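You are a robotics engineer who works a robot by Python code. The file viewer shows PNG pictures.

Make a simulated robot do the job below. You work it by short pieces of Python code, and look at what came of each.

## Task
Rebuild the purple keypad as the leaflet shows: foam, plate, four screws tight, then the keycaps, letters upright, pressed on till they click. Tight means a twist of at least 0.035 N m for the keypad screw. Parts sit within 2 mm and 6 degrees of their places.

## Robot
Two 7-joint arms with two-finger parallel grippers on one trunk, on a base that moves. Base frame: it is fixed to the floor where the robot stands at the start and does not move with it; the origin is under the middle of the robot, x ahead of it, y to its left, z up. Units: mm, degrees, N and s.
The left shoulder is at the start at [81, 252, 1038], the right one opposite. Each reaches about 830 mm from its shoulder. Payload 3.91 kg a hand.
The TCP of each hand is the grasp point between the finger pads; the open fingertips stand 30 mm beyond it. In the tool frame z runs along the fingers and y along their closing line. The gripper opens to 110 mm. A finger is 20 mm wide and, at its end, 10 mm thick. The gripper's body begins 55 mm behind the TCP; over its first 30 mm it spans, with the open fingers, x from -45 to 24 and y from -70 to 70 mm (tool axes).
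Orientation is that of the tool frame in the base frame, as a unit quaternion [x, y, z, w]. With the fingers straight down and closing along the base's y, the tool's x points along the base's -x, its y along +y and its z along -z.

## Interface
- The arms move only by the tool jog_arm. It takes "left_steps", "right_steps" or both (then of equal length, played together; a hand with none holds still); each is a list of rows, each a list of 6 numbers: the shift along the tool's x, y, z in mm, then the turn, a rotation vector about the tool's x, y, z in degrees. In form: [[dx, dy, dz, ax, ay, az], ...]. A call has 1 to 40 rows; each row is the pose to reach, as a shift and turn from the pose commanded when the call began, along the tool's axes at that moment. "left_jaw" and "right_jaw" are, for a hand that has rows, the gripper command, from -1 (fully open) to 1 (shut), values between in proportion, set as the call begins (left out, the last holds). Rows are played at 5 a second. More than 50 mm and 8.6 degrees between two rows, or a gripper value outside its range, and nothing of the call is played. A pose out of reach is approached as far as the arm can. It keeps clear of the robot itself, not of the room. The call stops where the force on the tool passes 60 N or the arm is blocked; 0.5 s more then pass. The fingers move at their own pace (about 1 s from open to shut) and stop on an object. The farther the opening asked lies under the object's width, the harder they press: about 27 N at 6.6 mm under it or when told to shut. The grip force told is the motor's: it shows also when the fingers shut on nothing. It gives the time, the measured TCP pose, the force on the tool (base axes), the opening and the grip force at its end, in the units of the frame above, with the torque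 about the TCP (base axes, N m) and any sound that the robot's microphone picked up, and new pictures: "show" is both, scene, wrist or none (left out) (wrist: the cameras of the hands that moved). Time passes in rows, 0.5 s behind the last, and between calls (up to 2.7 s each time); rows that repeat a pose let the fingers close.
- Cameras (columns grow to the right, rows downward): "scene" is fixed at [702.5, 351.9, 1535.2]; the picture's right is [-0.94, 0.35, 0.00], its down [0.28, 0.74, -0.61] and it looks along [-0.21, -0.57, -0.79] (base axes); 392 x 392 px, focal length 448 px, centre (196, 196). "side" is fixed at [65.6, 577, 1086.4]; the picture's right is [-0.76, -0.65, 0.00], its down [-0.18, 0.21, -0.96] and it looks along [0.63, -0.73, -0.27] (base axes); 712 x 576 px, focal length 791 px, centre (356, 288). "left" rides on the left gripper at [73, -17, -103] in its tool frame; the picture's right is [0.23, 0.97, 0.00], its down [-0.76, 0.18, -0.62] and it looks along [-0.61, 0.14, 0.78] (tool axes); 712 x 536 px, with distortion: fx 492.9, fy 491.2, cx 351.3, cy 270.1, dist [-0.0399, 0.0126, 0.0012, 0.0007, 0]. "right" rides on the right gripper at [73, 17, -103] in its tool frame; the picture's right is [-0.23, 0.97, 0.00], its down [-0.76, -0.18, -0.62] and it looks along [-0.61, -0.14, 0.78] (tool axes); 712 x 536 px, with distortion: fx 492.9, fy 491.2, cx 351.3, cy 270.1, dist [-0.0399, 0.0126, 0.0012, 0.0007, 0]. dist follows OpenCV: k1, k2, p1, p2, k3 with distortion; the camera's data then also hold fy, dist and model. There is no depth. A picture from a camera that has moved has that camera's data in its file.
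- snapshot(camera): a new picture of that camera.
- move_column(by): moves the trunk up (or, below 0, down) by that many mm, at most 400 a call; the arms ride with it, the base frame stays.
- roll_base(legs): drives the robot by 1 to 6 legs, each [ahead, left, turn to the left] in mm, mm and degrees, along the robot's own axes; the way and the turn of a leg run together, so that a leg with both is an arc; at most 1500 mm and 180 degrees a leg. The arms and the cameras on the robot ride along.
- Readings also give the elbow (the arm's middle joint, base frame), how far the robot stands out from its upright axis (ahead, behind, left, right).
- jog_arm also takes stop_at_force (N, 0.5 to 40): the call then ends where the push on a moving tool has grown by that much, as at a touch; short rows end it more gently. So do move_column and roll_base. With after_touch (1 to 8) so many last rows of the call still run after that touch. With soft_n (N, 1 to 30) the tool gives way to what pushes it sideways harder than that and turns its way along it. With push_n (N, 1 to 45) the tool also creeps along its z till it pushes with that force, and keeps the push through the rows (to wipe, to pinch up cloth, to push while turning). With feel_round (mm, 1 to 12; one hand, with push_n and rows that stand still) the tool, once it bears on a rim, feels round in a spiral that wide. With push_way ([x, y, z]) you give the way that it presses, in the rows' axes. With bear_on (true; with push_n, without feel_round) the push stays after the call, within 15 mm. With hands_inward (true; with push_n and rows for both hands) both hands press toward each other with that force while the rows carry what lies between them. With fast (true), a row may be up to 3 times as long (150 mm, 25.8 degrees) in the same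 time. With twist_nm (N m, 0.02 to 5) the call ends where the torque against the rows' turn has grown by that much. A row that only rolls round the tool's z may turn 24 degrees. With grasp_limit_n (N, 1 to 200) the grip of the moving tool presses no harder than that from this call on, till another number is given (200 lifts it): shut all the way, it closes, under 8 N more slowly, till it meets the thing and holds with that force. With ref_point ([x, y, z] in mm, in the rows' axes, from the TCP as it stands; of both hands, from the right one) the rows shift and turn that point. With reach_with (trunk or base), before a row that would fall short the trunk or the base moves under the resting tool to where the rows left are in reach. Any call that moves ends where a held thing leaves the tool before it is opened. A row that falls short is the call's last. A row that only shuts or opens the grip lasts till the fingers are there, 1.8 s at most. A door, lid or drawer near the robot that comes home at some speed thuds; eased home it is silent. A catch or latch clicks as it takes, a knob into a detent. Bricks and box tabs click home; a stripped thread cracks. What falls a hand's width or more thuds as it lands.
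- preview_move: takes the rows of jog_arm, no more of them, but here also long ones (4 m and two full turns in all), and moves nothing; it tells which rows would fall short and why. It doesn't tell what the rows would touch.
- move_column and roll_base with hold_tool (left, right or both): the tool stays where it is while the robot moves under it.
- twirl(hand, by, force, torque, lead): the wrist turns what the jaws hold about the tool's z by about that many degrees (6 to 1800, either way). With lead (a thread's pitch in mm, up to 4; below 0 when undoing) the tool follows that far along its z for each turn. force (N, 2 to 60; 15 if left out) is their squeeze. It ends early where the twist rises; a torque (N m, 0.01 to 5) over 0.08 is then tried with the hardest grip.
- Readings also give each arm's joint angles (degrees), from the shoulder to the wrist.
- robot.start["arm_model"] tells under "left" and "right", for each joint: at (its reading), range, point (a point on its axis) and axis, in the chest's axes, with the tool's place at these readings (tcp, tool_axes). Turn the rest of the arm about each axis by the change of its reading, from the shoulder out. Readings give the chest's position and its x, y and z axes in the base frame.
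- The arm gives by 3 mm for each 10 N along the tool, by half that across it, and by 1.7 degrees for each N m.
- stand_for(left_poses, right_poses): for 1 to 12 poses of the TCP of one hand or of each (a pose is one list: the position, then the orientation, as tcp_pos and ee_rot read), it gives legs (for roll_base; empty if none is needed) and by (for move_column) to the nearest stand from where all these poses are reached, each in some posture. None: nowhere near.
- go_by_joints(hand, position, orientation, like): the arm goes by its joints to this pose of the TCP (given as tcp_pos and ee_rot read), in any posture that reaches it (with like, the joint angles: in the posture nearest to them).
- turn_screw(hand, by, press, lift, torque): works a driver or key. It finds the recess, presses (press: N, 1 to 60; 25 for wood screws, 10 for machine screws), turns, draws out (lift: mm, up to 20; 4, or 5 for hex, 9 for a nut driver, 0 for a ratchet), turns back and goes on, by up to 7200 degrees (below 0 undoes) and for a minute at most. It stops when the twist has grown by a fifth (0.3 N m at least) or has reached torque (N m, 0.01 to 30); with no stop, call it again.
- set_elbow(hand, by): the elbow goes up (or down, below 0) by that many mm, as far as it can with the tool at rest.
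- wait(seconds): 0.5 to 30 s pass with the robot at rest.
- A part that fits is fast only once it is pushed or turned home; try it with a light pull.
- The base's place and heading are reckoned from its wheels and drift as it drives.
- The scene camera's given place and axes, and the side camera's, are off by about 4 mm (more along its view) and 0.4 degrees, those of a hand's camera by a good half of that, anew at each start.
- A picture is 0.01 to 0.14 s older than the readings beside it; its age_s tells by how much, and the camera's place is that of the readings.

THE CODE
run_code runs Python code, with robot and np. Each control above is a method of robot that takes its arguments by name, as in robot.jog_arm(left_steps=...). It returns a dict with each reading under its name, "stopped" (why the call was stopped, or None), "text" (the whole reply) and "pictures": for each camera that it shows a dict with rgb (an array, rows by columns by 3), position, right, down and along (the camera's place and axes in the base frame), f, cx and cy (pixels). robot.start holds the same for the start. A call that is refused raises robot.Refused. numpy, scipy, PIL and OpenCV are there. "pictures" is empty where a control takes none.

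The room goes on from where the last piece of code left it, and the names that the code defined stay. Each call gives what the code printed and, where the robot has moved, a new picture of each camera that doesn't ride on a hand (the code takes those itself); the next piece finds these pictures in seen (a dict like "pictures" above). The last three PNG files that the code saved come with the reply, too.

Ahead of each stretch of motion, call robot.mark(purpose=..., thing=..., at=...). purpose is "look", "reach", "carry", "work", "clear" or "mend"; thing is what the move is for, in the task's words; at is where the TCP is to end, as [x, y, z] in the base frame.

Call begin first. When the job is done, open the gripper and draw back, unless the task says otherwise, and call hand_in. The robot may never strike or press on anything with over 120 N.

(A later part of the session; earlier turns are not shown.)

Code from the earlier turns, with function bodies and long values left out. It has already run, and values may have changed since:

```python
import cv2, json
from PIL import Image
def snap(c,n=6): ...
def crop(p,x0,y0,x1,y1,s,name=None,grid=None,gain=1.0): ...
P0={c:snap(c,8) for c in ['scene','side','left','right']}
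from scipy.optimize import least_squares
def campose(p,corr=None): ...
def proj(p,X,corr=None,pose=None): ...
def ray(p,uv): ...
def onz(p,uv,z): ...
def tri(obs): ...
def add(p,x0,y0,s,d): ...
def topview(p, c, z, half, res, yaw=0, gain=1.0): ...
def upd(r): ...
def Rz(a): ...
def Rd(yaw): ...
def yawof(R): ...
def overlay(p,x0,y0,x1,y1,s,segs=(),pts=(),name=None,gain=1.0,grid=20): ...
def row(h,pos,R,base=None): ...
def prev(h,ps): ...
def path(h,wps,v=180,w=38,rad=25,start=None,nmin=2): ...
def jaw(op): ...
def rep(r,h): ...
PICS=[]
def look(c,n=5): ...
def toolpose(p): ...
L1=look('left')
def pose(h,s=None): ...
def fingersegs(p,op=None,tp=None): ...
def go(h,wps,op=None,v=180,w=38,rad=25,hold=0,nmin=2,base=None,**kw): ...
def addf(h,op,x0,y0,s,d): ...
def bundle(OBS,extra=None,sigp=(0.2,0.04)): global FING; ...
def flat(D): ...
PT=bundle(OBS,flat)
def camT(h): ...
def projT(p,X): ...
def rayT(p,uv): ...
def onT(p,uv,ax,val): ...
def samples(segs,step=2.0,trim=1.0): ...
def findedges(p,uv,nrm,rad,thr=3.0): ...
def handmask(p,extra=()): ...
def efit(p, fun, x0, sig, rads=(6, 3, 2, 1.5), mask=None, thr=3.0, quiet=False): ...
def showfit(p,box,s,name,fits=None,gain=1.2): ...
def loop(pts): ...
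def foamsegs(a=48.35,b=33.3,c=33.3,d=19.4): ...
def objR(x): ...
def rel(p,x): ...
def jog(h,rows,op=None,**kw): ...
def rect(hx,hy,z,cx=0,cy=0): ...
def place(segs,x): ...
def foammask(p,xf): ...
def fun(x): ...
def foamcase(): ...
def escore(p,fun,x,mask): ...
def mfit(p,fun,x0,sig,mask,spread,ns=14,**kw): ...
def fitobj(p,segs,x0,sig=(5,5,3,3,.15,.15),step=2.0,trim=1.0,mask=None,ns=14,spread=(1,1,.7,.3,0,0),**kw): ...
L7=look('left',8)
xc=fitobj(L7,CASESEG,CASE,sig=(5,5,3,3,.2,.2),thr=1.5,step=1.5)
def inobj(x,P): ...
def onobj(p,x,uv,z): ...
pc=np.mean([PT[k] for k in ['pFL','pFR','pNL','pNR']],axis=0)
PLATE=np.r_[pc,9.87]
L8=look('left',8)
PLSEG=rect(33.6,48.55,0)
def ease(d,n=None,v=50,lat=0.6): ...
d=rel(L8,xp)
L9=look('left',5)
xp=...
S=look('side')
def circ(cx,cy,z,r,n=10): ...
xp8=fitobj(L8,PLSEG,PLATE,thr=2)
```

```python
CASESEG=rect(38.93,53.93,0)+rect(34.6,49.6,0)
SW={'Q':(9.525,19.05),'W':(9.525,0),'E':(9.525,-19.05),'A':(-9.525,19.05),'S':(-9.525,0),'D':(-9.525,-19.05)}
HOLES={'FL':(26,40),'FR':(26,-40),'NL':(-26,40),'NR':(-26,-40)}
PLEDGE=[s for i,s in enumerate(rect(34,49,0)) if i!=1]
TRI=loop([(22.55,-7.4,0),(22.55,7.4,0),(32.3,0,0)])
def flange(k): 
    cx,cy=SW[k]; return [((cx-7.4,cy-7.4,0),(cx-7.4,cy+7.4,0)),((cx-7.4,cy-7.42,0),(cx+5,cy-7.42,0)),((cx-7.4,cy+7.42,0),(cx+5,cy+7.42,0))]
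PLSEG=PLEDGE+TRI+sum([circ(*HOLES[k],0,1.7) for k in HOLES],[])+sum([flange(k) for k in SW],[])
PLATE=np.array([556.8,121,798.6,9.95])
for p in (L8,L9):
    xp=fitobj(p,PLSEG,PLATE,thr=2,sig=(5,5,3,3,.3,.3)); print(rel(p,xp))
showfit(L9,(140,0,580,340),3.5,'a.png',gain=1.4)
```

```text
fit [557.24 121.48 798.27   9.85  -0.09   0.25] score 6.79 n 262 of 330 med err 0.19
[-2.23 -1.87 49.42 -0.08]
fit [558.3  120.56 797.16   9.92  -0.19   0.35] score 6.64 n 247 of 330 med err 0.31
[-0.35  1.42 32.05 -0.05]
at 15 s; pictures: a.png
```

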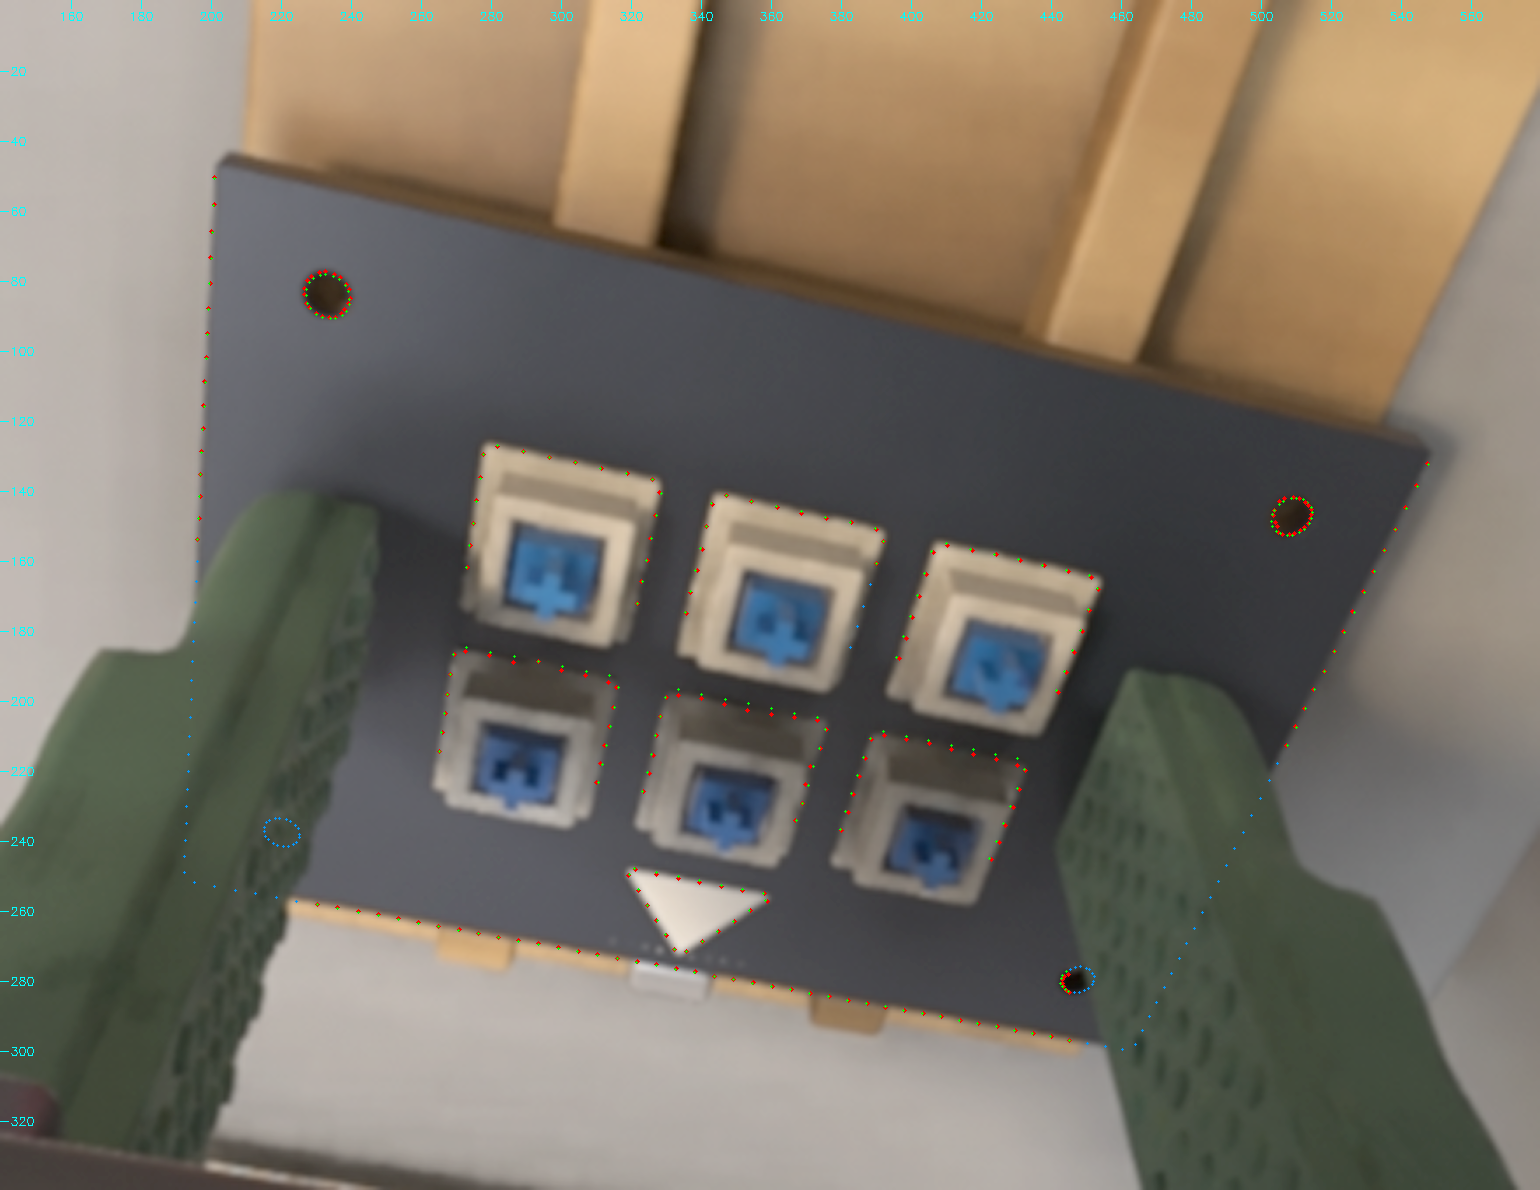

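```python
r=jog('left',[[-.3,1.3,0.6,0,0,0]]*2,op=0,grasp_limit_n=15)
L10=look('left',5); xp=fitobj(L10,PLSEG,xp[:4],sig=(5,5,3,3,2,2),thr=2); print(rel(L10,xp))
showfit(L10,(140,0,580,340),3.5,'a.png',gain=1.4)
```

```text
t=15.6 left pos [557.87 120.29 829.65] yaw 10.33 tilt [-0.   -0.03] F [-0.2, 0.0, -1.1] T [-0.04, 0.0, -0.03] op 49.4 gf 13.3 q [123.7, 27.3, -93.5, 89.7, -89.9, 86.4, -107.3] stopped: None
   | left joints allow a turn about the tool's z of: [60.0, -280.0]
fit [557.49 120.21 797.62   9.94  -0.26   0.41] score 6.67 n 218 of 330 med err 0.19
[ 0.38  0.   32.02 -0.39]
at 16 s; pictures: scene, side, a.png
```

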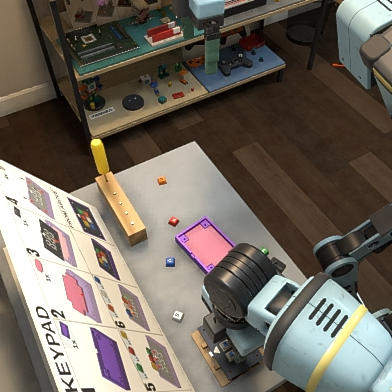

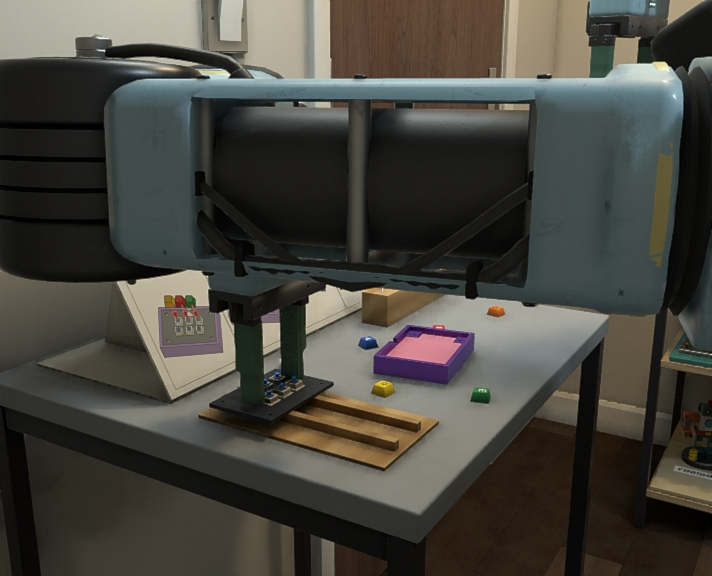

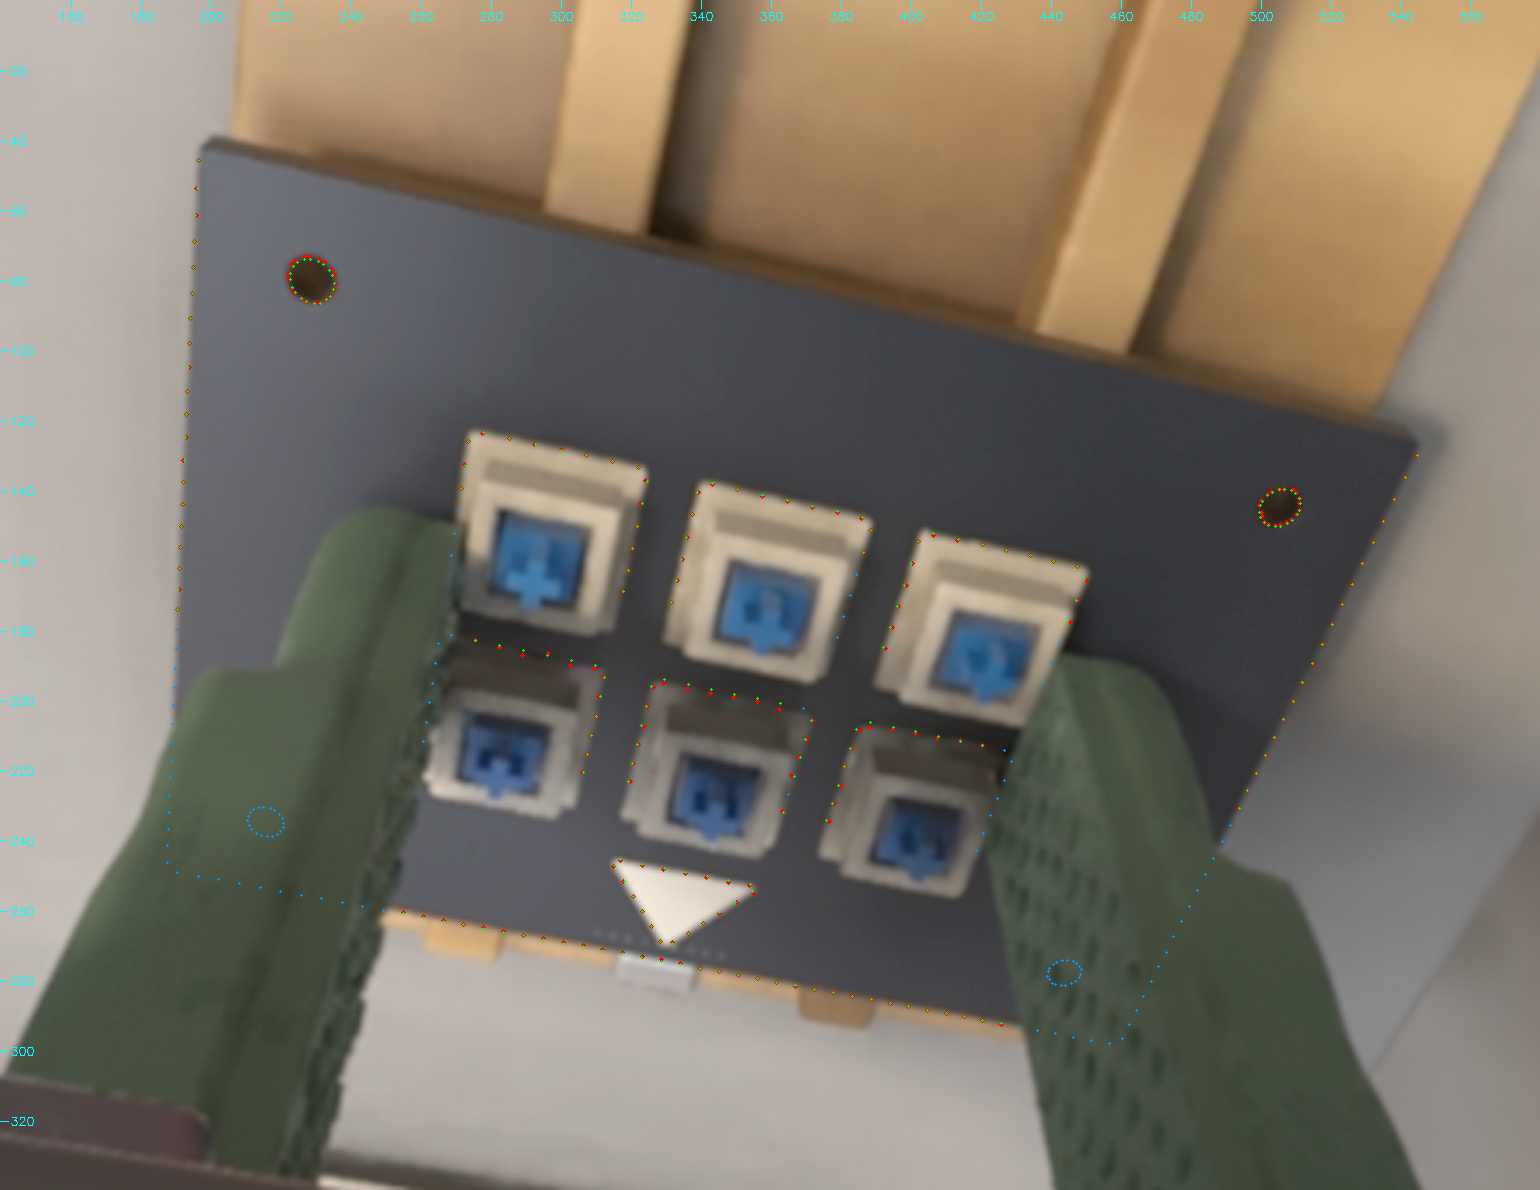

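```python
CASE=np.array([524.1,-68.4,801.8,18.7])
robot.mark(purpose='carry',thing='plate',at=[524.3,-68.3,832])
r=go('left',[(557.6,120.5,866,10.2),(524.4,-68.3,866,19),(524.4,-68.3,844,19)],v=140,rad=18,hold=1)
def platecase(name='a.png'):
    p=look('left',8); t,R=toolpose(p)
    xp=fitobj(p,PLSEG,[*(t+R@[.38,0,32]),yawof(R)-.3],sig=(5,5,3,3,2,2),thr=2,spread=(.5,.5,.3,.2,0,0))
    q=proj(p,np.array([[a*34,b*49,z] for a in(-1,1) for b in(-1,1) for z in(0,-3.6)])@objR(xp).T+xp[:3])
    xc=fitobj(p,CASESEG,CASE,sig=(5,5,3,3,.2,.2),mask=handmask(p,[q]),thr=1.5,step=1.5)
    print('plate',rel(p,xp),'case',rel(p,xc),'diff',rel(p,xc)-rel(p,xp)); showfit(p,(100,0,620,330),3,name,gain=1.6); return p,rel(p,xc)-rel(p,xp)
L11,d=platecase()
```

```text
t=18.2 left pos [523.63 -68.66 844.37] yaw 18.73 tilt [ 0.16 -0.1 ] F [-0.1, 0.5, 0.0] T [0.0, 0.0, 0.0] op 49.4 gf 13.2 q [125.2, -0.5, -93.0, 74.3, -87.8, 87.3, -86.6] stopped: None
   | left joints allow a turn about the tool's z of: [80.0, -260.0]
fit [523.42 -68.79 812.23  18.29  -0.47   0.13] score 6.65 n 220 of 330 med err 0.20
fit [524.43 -67.58 801.98  18.75   0.01   1.22] score 4.34 n 133 of 468 med err 0.24
plate [ 0.31  0.03 32.15 -0.43] case [-1.02  0.88 42.39  0.02] diff [-1.33  0.85 10.24  0.46]
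at 18 s; pictures: scene, side, a.png
```

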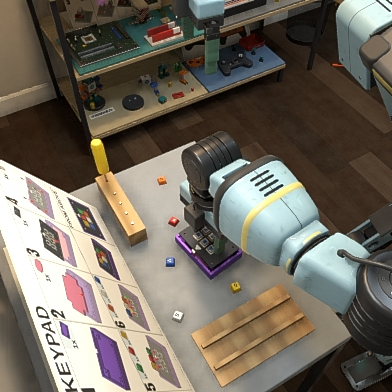

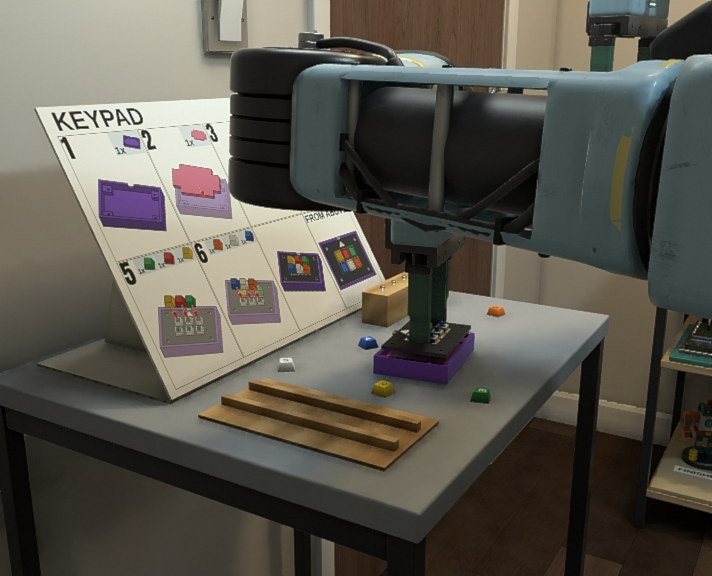

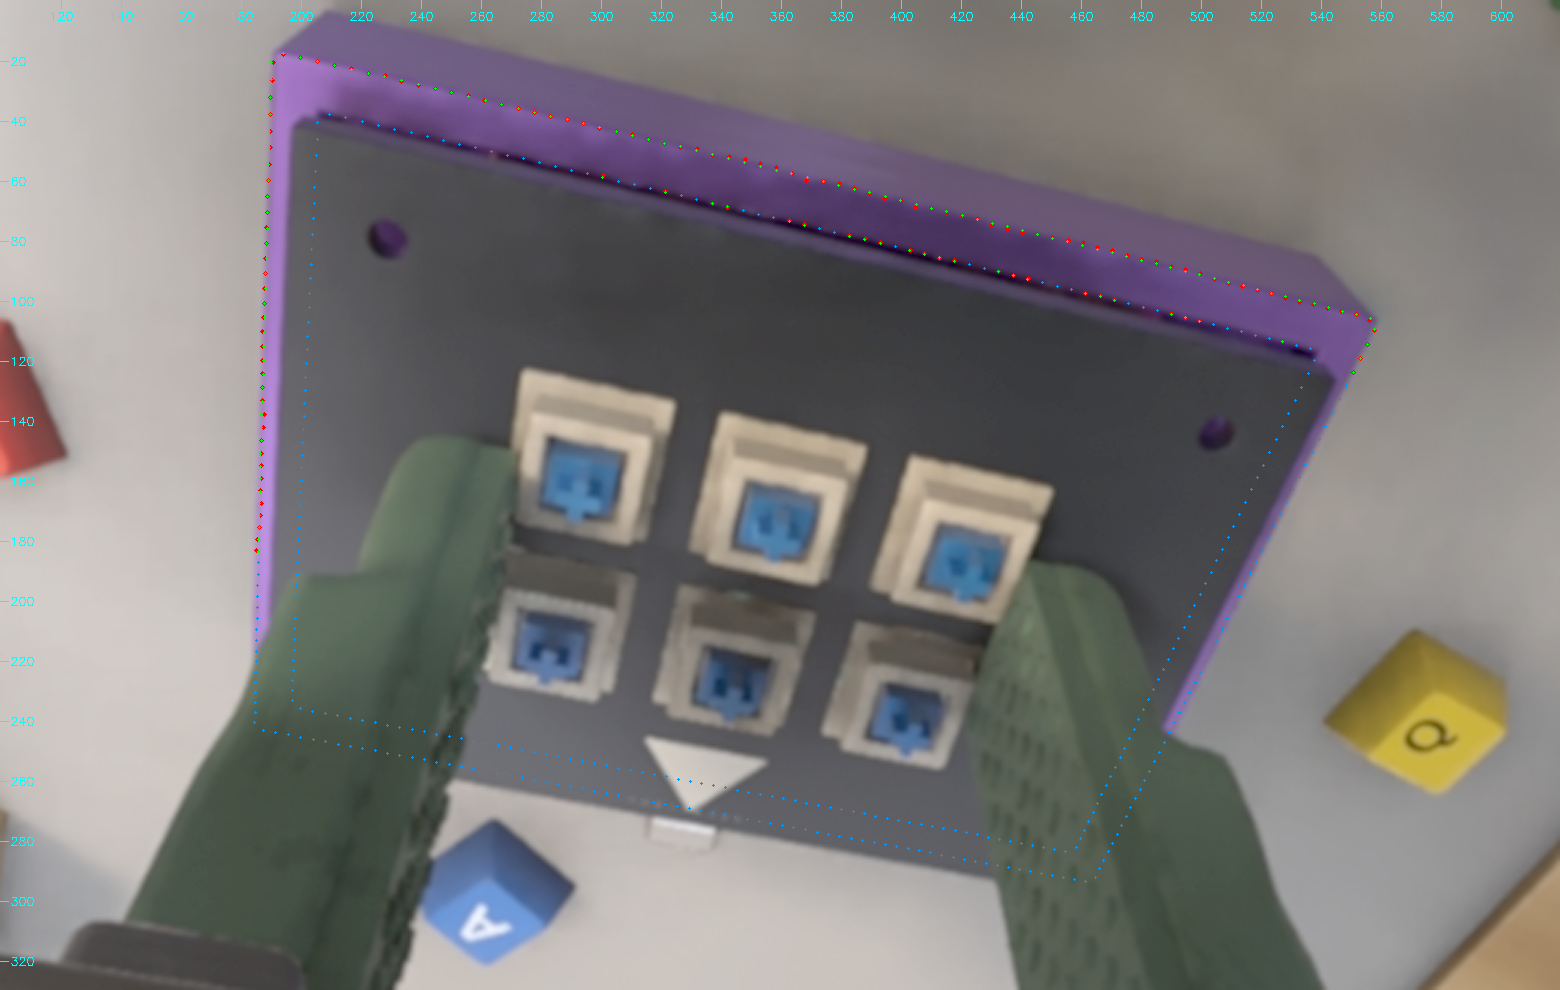

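```python
def efit(p,fun,x0,sig,rads=(6,3,2,1.5),mask=None,thr=3.0,quiet=False,prior=None):
    x=np.array(x0,float); x0=x.copy() if prior is None else np.array(prior,float); sig=np.array(sig,float); mask=handmask(p) if mask is None else mask
    for rad in rads:
        uv,u2=fun(x); t=u2-uv; t/=np.linalg.norm(t,axis=1)[:,None]; n=np.c_[-t[:,1],t[:,0]]
        m,ok=findedges(p,uv,n,rad,thr); ii=np.clip(uv.astype(int),0,[mask.shape[1]-1,mask.shape[0]-1]); ok&=mask[ii[:,1],ii[:,0]]==0
        def res(v):
            e=((fun(v)[0]-m)*n).sum(1)[ok]/0.4
            e=np.sign(e)*np.sqrt(np.log1p(e*e) if rad<=3 else 2*(np.sqrt(1+e*e)-1))
            return np.r_[e*0.5,(v-x0)/sig]
        x=least_squares(res,x,x_scale=np.minimum(sig,1),max_nfev=25).x
    p['fit']=(fun(x)[0],m,ok)
    if not quiet: print('fit',x,'n',ok.sum(),'of',len(ok),'med err px %.2f'%np.median(np.abs(((fun(x)[0]-m)*n).sum(1)[ok])))
    return x
def mfit(p,fun,x0,sig,mask,spread,ns=14,**kw):
    rng=np.random.default_rng(0); best=None; x0=np.array(x0,float)
    for i in range(ns):
        xs=x0+(rng.normal(size=len(x0))*np.array(spread) if i else 0)
        x=efit(p,fun,xs,sig,mask=mask,quiet=True,prior=x0,**kw); sc=escore(p,fun,x,mask)
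        if best is None or sc>best[0]: best=(sc,x,p['fit'])
    p['fit']=best[2]; uv,m,ok=best[2]; print('fit',best[1],'score %.2f'%best[0],'n',ok.sum(),'of',len(ok),'med err %.2f'%np.median(np.linalg.norm(uv-m,axis=1)[ok])); return best[1]
x7=fitobj(L7,CASESEG,CASE,sig=(5,5,3,3,.2,.2),thr=1.5,step=1.5); print(rel(L7,x7))
for z in (-19.5,-20,-20.5): print(z,onobj(L7,x7,(100+286/3,18/3),z),onobj(L7,x7,(100+1338/3,284/3),z))
for z in (-5,-5.5,-6): print(z,[onobj(L7,x7,(100+u/3,v/3),z)[:2] for u,v in [(386,233),(1198,424),(348,690),(1019,819)]])
NEAR=[((-38.93,-53.93,-20),(-38.93,53.93,-20)),((-38.93,-53.93,0),(-38.93,-53.93,-20)),((-38.93,53.93,0),(-38.93,53.93,-20))]
def addmask(m,q,k=3):
    a=np.zeros_like(m); cv2.fillConvexPoly(a,cv2.convexHull(np.array(q).astype(np.int32)),1); return m|cv2.dilate(a,np.ones((k,k),np.uint8))
def platecase(name='a.png',p=None):
    p=p or look('left',8); t,R=toolpose(p)
    xp=fitobj(p,PLSEG,[*(t+R@[.38,0,32]),yawof(R)-.3],sig=(5,5,3,3,2,2),thr=2,spread=(.5,.5,.3,.2,0,0),ns=4)
    q=proj(p,np.array([[a*34,b*49,z] for a in(-1,1) for b in(-1,1) for z in(0,-3.6)])@objR(xp).T+xp[:3])
    xc=fitobj(p,CASESEG,CASE,sig=(5,5,3,3,.12,.12),mask=addmask(handmask(p),q),thr=1.5,step=1.5)
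    print('plate',rel(p,xp),'case',rel(p,xc),'diff',rel(p,xc)-rel(p,xp)); showfit(p,(100,0,620,330),3,name,gain=1.6); return p,rel(p,xc)-rel(p,xp)
L11,d=platecase()
```

```text
fit [523.73 -68.55 801.87  18.64   0.07   0.18] score 5.58 n 427 of 468 med err 0.17
[-0.36 -0.92 30.2  -0.08]
-19.5 [-39.12 -53.11 -19.5 ] [-38.7  53.6 -19.5]
-20 [-39.   -53.24 -20.  ] [-38.58  53.83 -20.  ]
-20.5 [-38.88 -53.36 -20.5 ] [-38.46  54.05 -20.5 ]
-5 [array([-26.37, -39.74]), array([-26.12,  39.96]), array([ 25.68, -39.89]), array([25.81, 39.66])]
-5.5 [array([-26.19, -39.83]), array([-25.94,  40.16]), array([ 26.05, -39.98]), array([26.18, 39.86])]
-6 [array([-26.01, -39.91]), array([-25.76,  40.36]), array([ 26.42, -40.06]), array([26.55, 40.06])]
fit [523.42 -68.79 812.22  18.3   -0.46   0.13] score 6.66 n 220 of 330 med err 0.20
fit [524.43 -67.54 802.61  18.75   0.02   0.  ] score 4.55 n 203 of 468 med err 0.23
plate [ 0.31  0.03 32.15 -0.43] case [-1.03  0.91 41.76  0.02] diff [-1.34  0.89  9.61  0.45]
at 18 s; pictures: a.png
```

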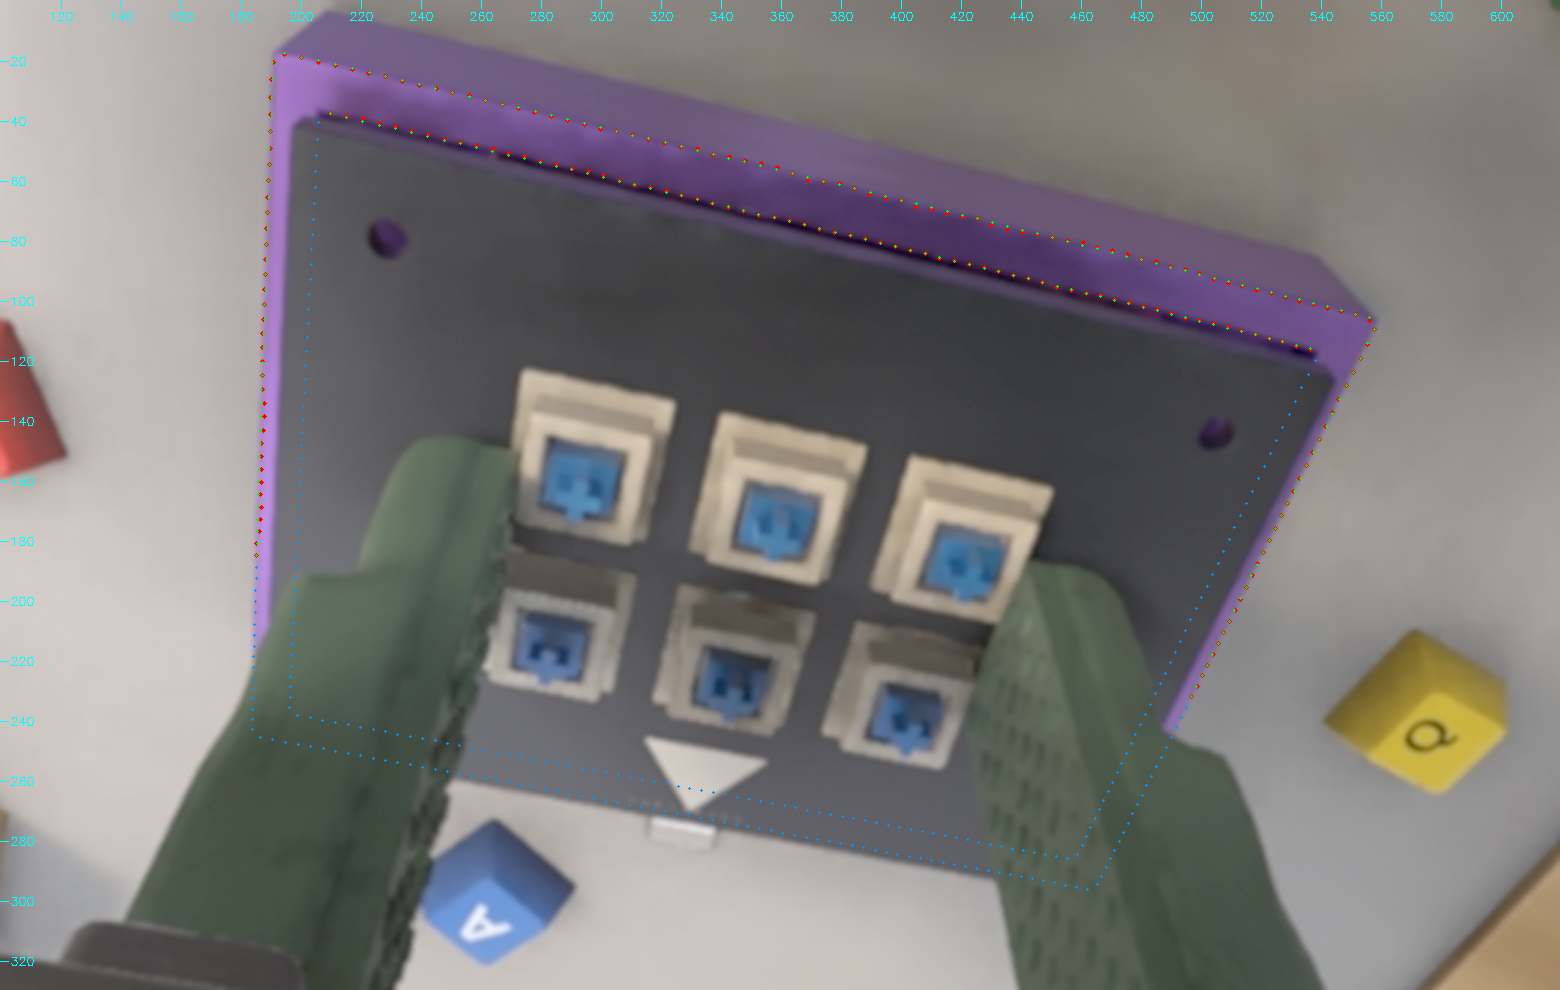

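```python
r=jog('left',ease([d[0],d[1],4.8,0,0,-d[3]],n=4))
L12,d=platecase()
```

```text
t=19.3 left pos [525.51 -66.58 839.24] yaw 19.16 tilt [-0.29  0.13] F [-0.8, -0.4, -0.8] T [0.0, 0.03, 0.0] op 49.4 gf 13.2 q [124.7, -0.4, -93.2, 73.6, -87.8, 87.2, -86.9] stopped: None
   | left joints allow a turn about the tool's z of: [80.0, -260.0]
fit [525.01 -66.62 807.2   18.67  -0.17   0.54] score 6.44 n 202 of 330 med err 0.28
fit [523.88 -68.21 802.62  18.71   0.02   0.  ] score 5.07 n 240 of 468 med err 0.21
plate [ 0.35 -0.   32.05 -0.49] case [ 1.93 -1.14 36.63 -0.45] diff [ 1.58 -1.14  4.58  0.03]
at 19 s; pictures: scene, side, a.png
```

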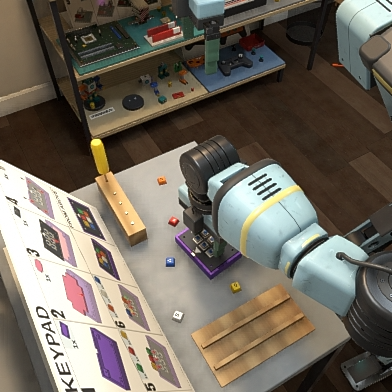

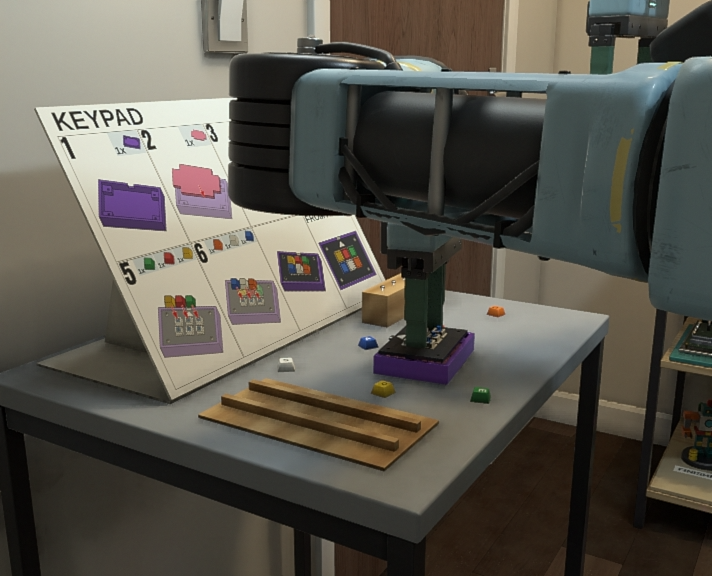

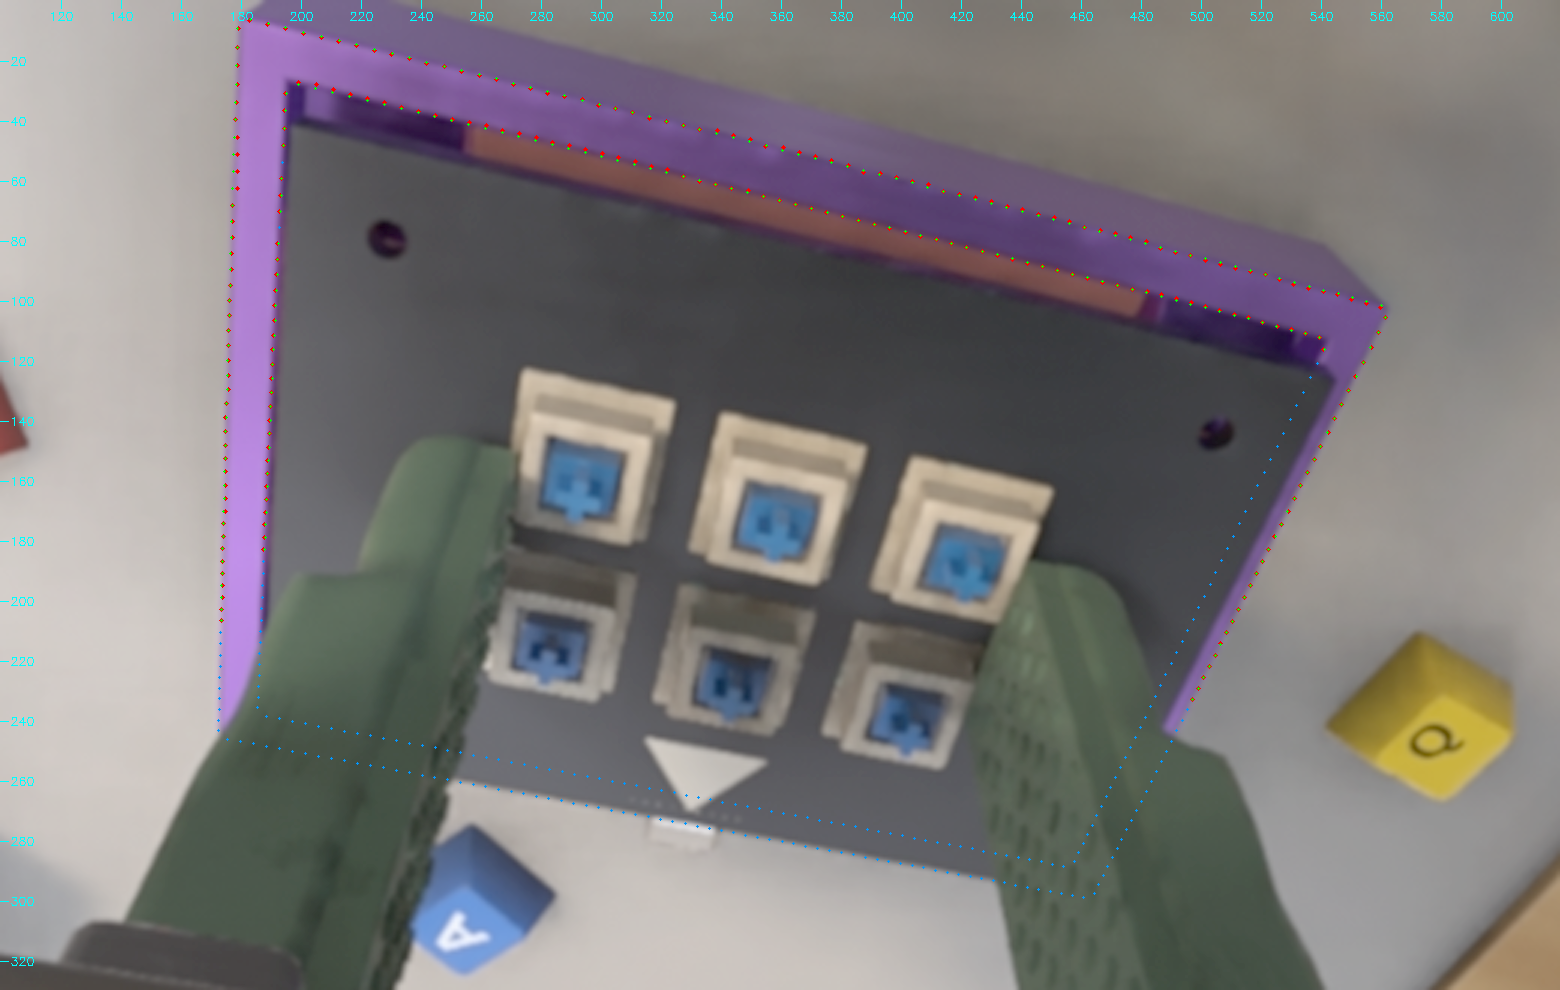

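```python
L12,d=platecase()
r=upd(robot.wait(seconds=0.6)); rep(r,'left')
L12b,d=platecase()
```

```text
fit [525.02 -66.62 807.19  18.67  -0.17   0.54] score 6.41 n 202 of 330 med err 0.29
fit [523.88 -68.21 802.62  18.7    0.02   0.  ] score 5.05 n 240 of 468 med err 0.22
plate [ 0.35 -0.   32.05 -0.49] case [ 1.92 -1.14 36.63 -0.46] diff [ 1.58 -1.14  4.58  0.03]
t=19.9 left pos [525.5  -66.58 839.24] yaw 19.17 tilt [-0.29  0.13] F [0.1, -0.2, -0.3] T [0.0, 0.0, -0.01] op 49.4 gf 13.4 q [124.7, -0.4, -93.2, 73.6, -87.8, 87.2, -86.9] stopped: None
   | left_mean force: [-0.08, -0.42, -0.83]
   | right_mean force: [-0.32, 0.17, 0.29]
fit [524.95 -66.66 807.31  18.63  -0.33   0.58] score 6.41 n 207 of 330 med err 0.28
fit [523.87 -68.21 802.52  18.69   0.03   0.01] score 4.91 n 232 of 468 med err 0.23
plate [ 0.41 -0.01 31.93 -0.54] case [ 1.92 -1.14 36.72 -0.49] diff [ 1.51 -1.13  4.8   0.05]
at 20 s; pictures: scene, side, a.png
```

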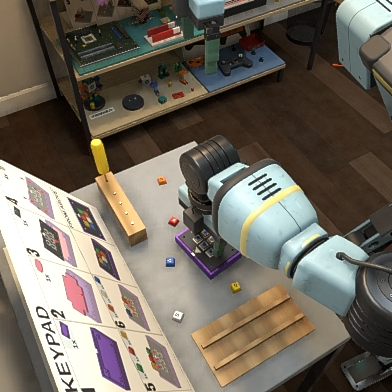

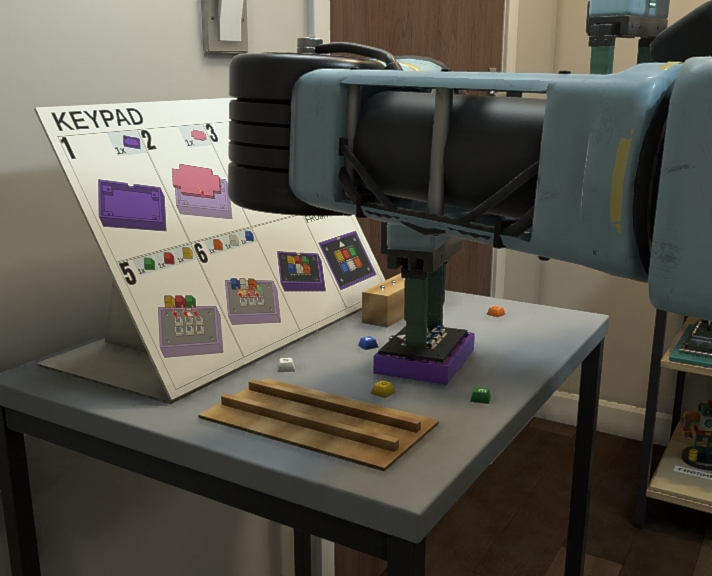

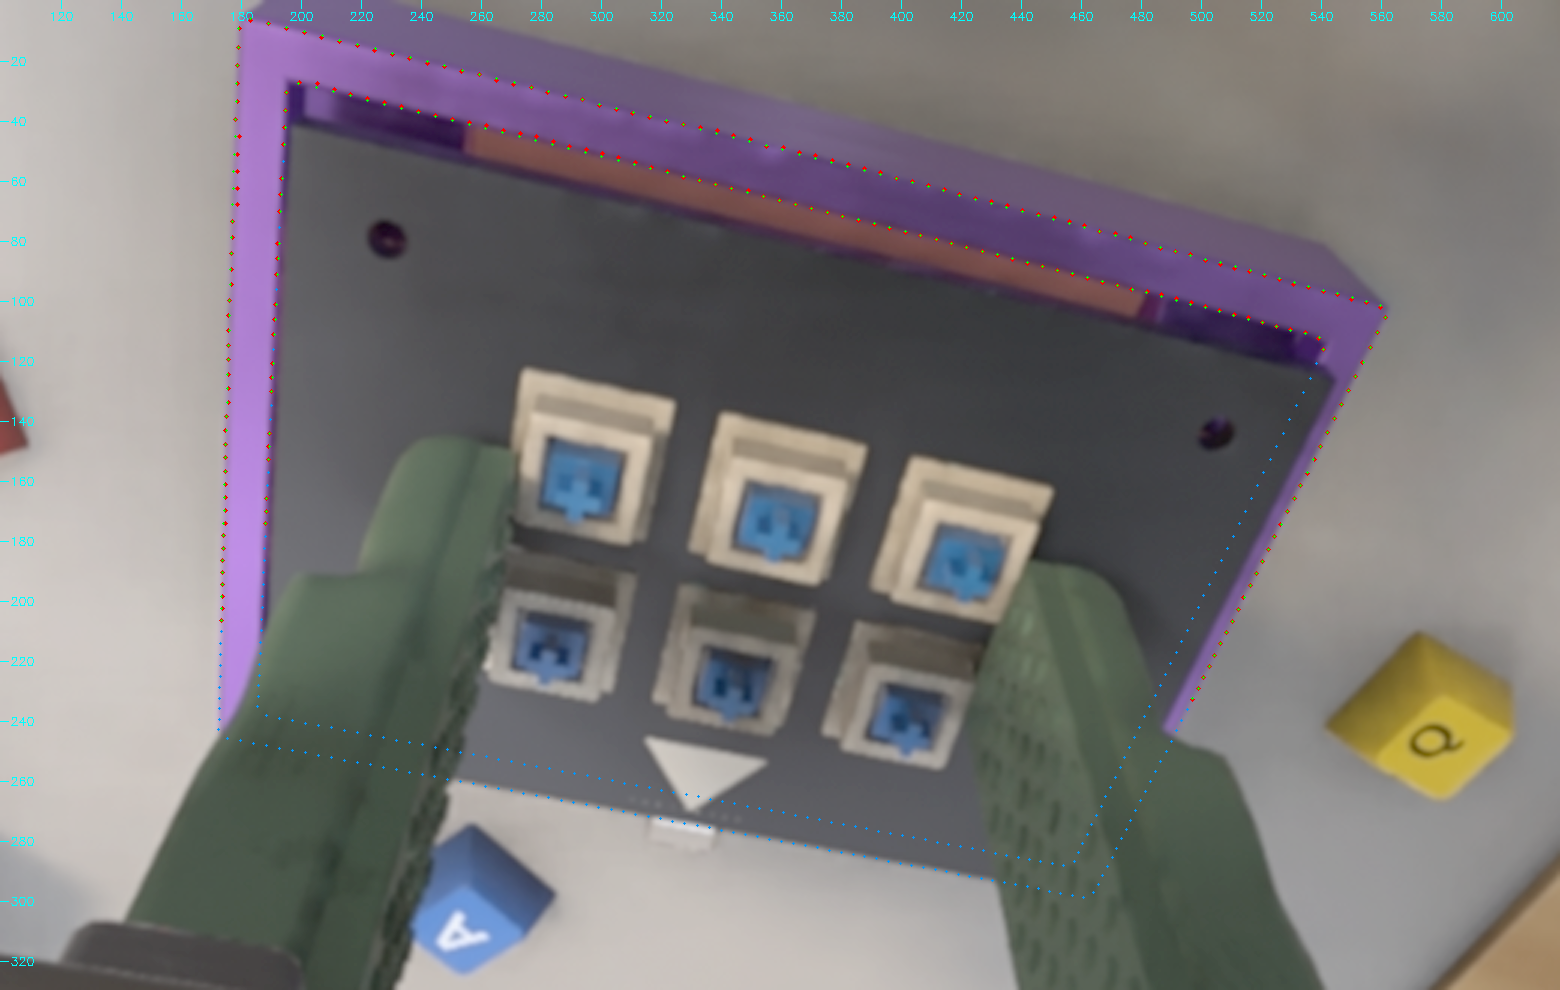

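```python
r=jog('left',[[.55,-.4,.15,0,0,0],[1.1,-.8,.3,0,0,0]])
L13,d=platecase()
```

```text
t=20.6 left pos [525.27 -68.17 840.26] yaw 19.26 tilt [-0.33  0.07] F [-0.4, 0.0, -1.4] T [0.0, 0.0, -0.03] op 49.4 gf 12.8 q [124.8, -0.9, -93.2, 73.1, -87.7, 87.3, -87.0] stopped: None
   | left joints allow a turn about the tool's z of: [80.0, -260.0]
fit [524.79 -68.22 808.14  18.84  -0.07   0.57] score 6.76 n 220 of 330 med err 0.18
fit [523.41 -67.43 802.78  18.79   0.01   0.01] score 4.53 n 206 of 468 med err 0.25
plate [ 0.31  0.01 32.12 -0.42] case [ 1.33  1.19 37.5  -0.48] diff [ 1.02  1.18  5.37 -0.05]
at 21 s; pictures: scene, side, a.png
```

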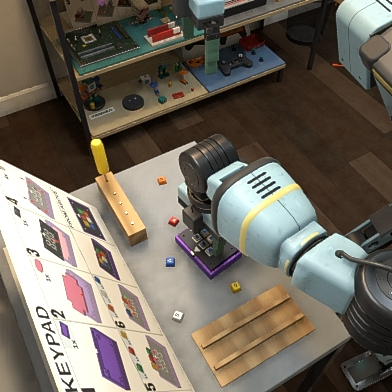

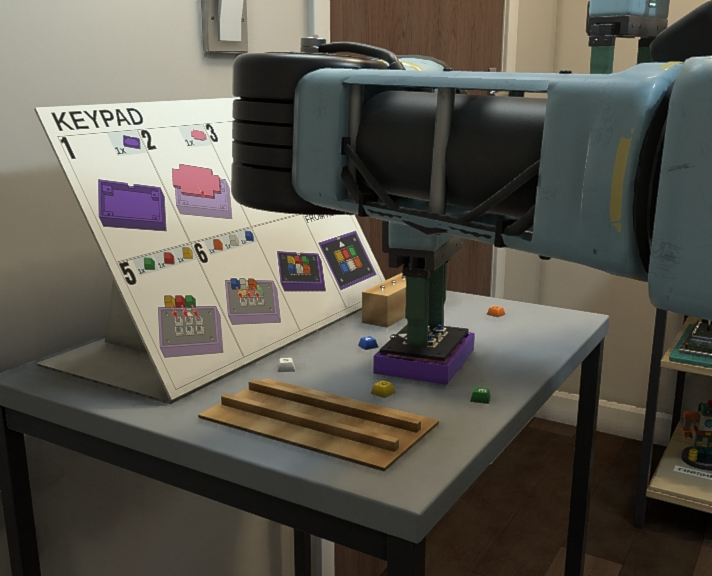

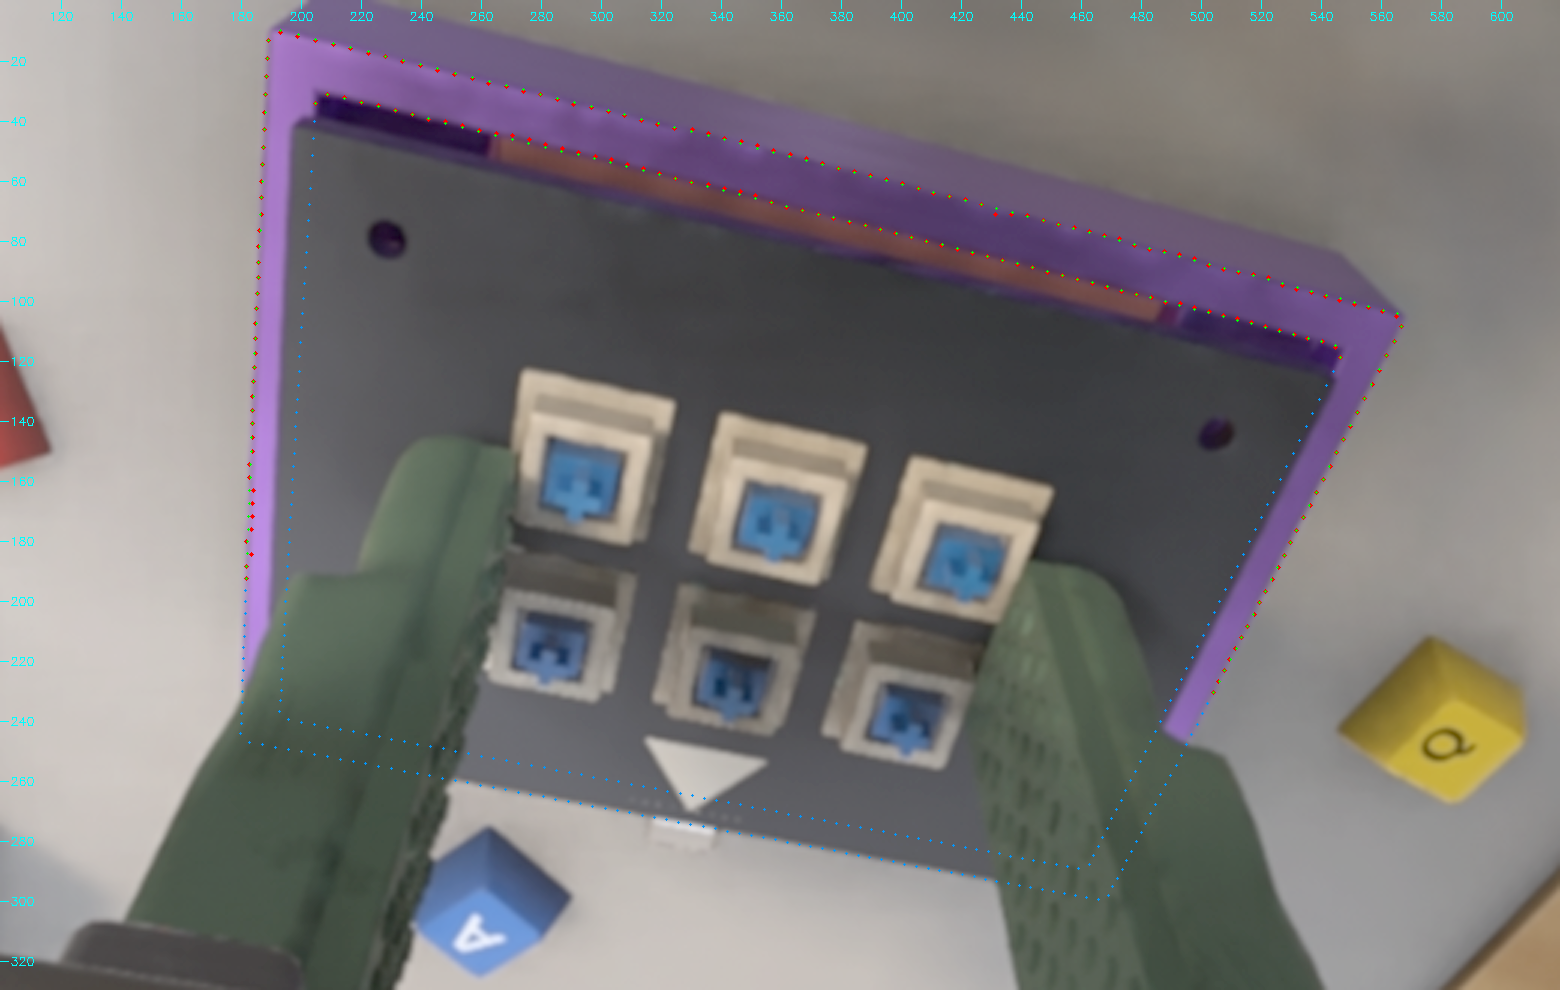

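```python
r=jog('left',[[.25,.4,.3,0,0,0]]+[[.45,.75,z,0,0,0] for z in (.7,1.2,1.7,2.2,2.8,3.5,4.5,5.5,6.2,6.8,7.4,8)],stop_at_force=2.5)
L14,d=platecase()
```

```text
t=22.9 left pos [524.05 -67.48 837.41] yaw 19.18 tilt [-0.32  0.12] F [0.0, -1.0, -0.6] T [-0.01, -0.05, 0.0] op 49.4 gf 13.7 q [124.6, -0.5, -93.3, 73.8, -87.9, 87.2, -86.6] stopped: stopped in row 9 (left hand): the force on the tool changed by as much as was asked; the commanded pose now lies on the row's line, as far along as the tool got
   | left joints allow a turn about the tool's z of: [80.0, -260.0]
   | stopped in row 9 (left hand): the force on the tool changed by as much as was asked; the commanded pose now lies on the row's line, as far along as the tool got
fit [523.54 -67.59 805.9   18.67  -0.91  -2.14] score 6.91 n 220 of 330 med err 0.25
fit [523.7  -68.01 801.69  18.75   0.02   0.03] score 5.18 n 205 of 468 med err 0.22
plate [ 0.37 -0.06 31.51 -0.51] case [ 0.34 -0.52 35.72 -0.43] diff [-0.03 -0.46  4.2   0.08]
at 23 s; pictures: scene, side, a.png
```

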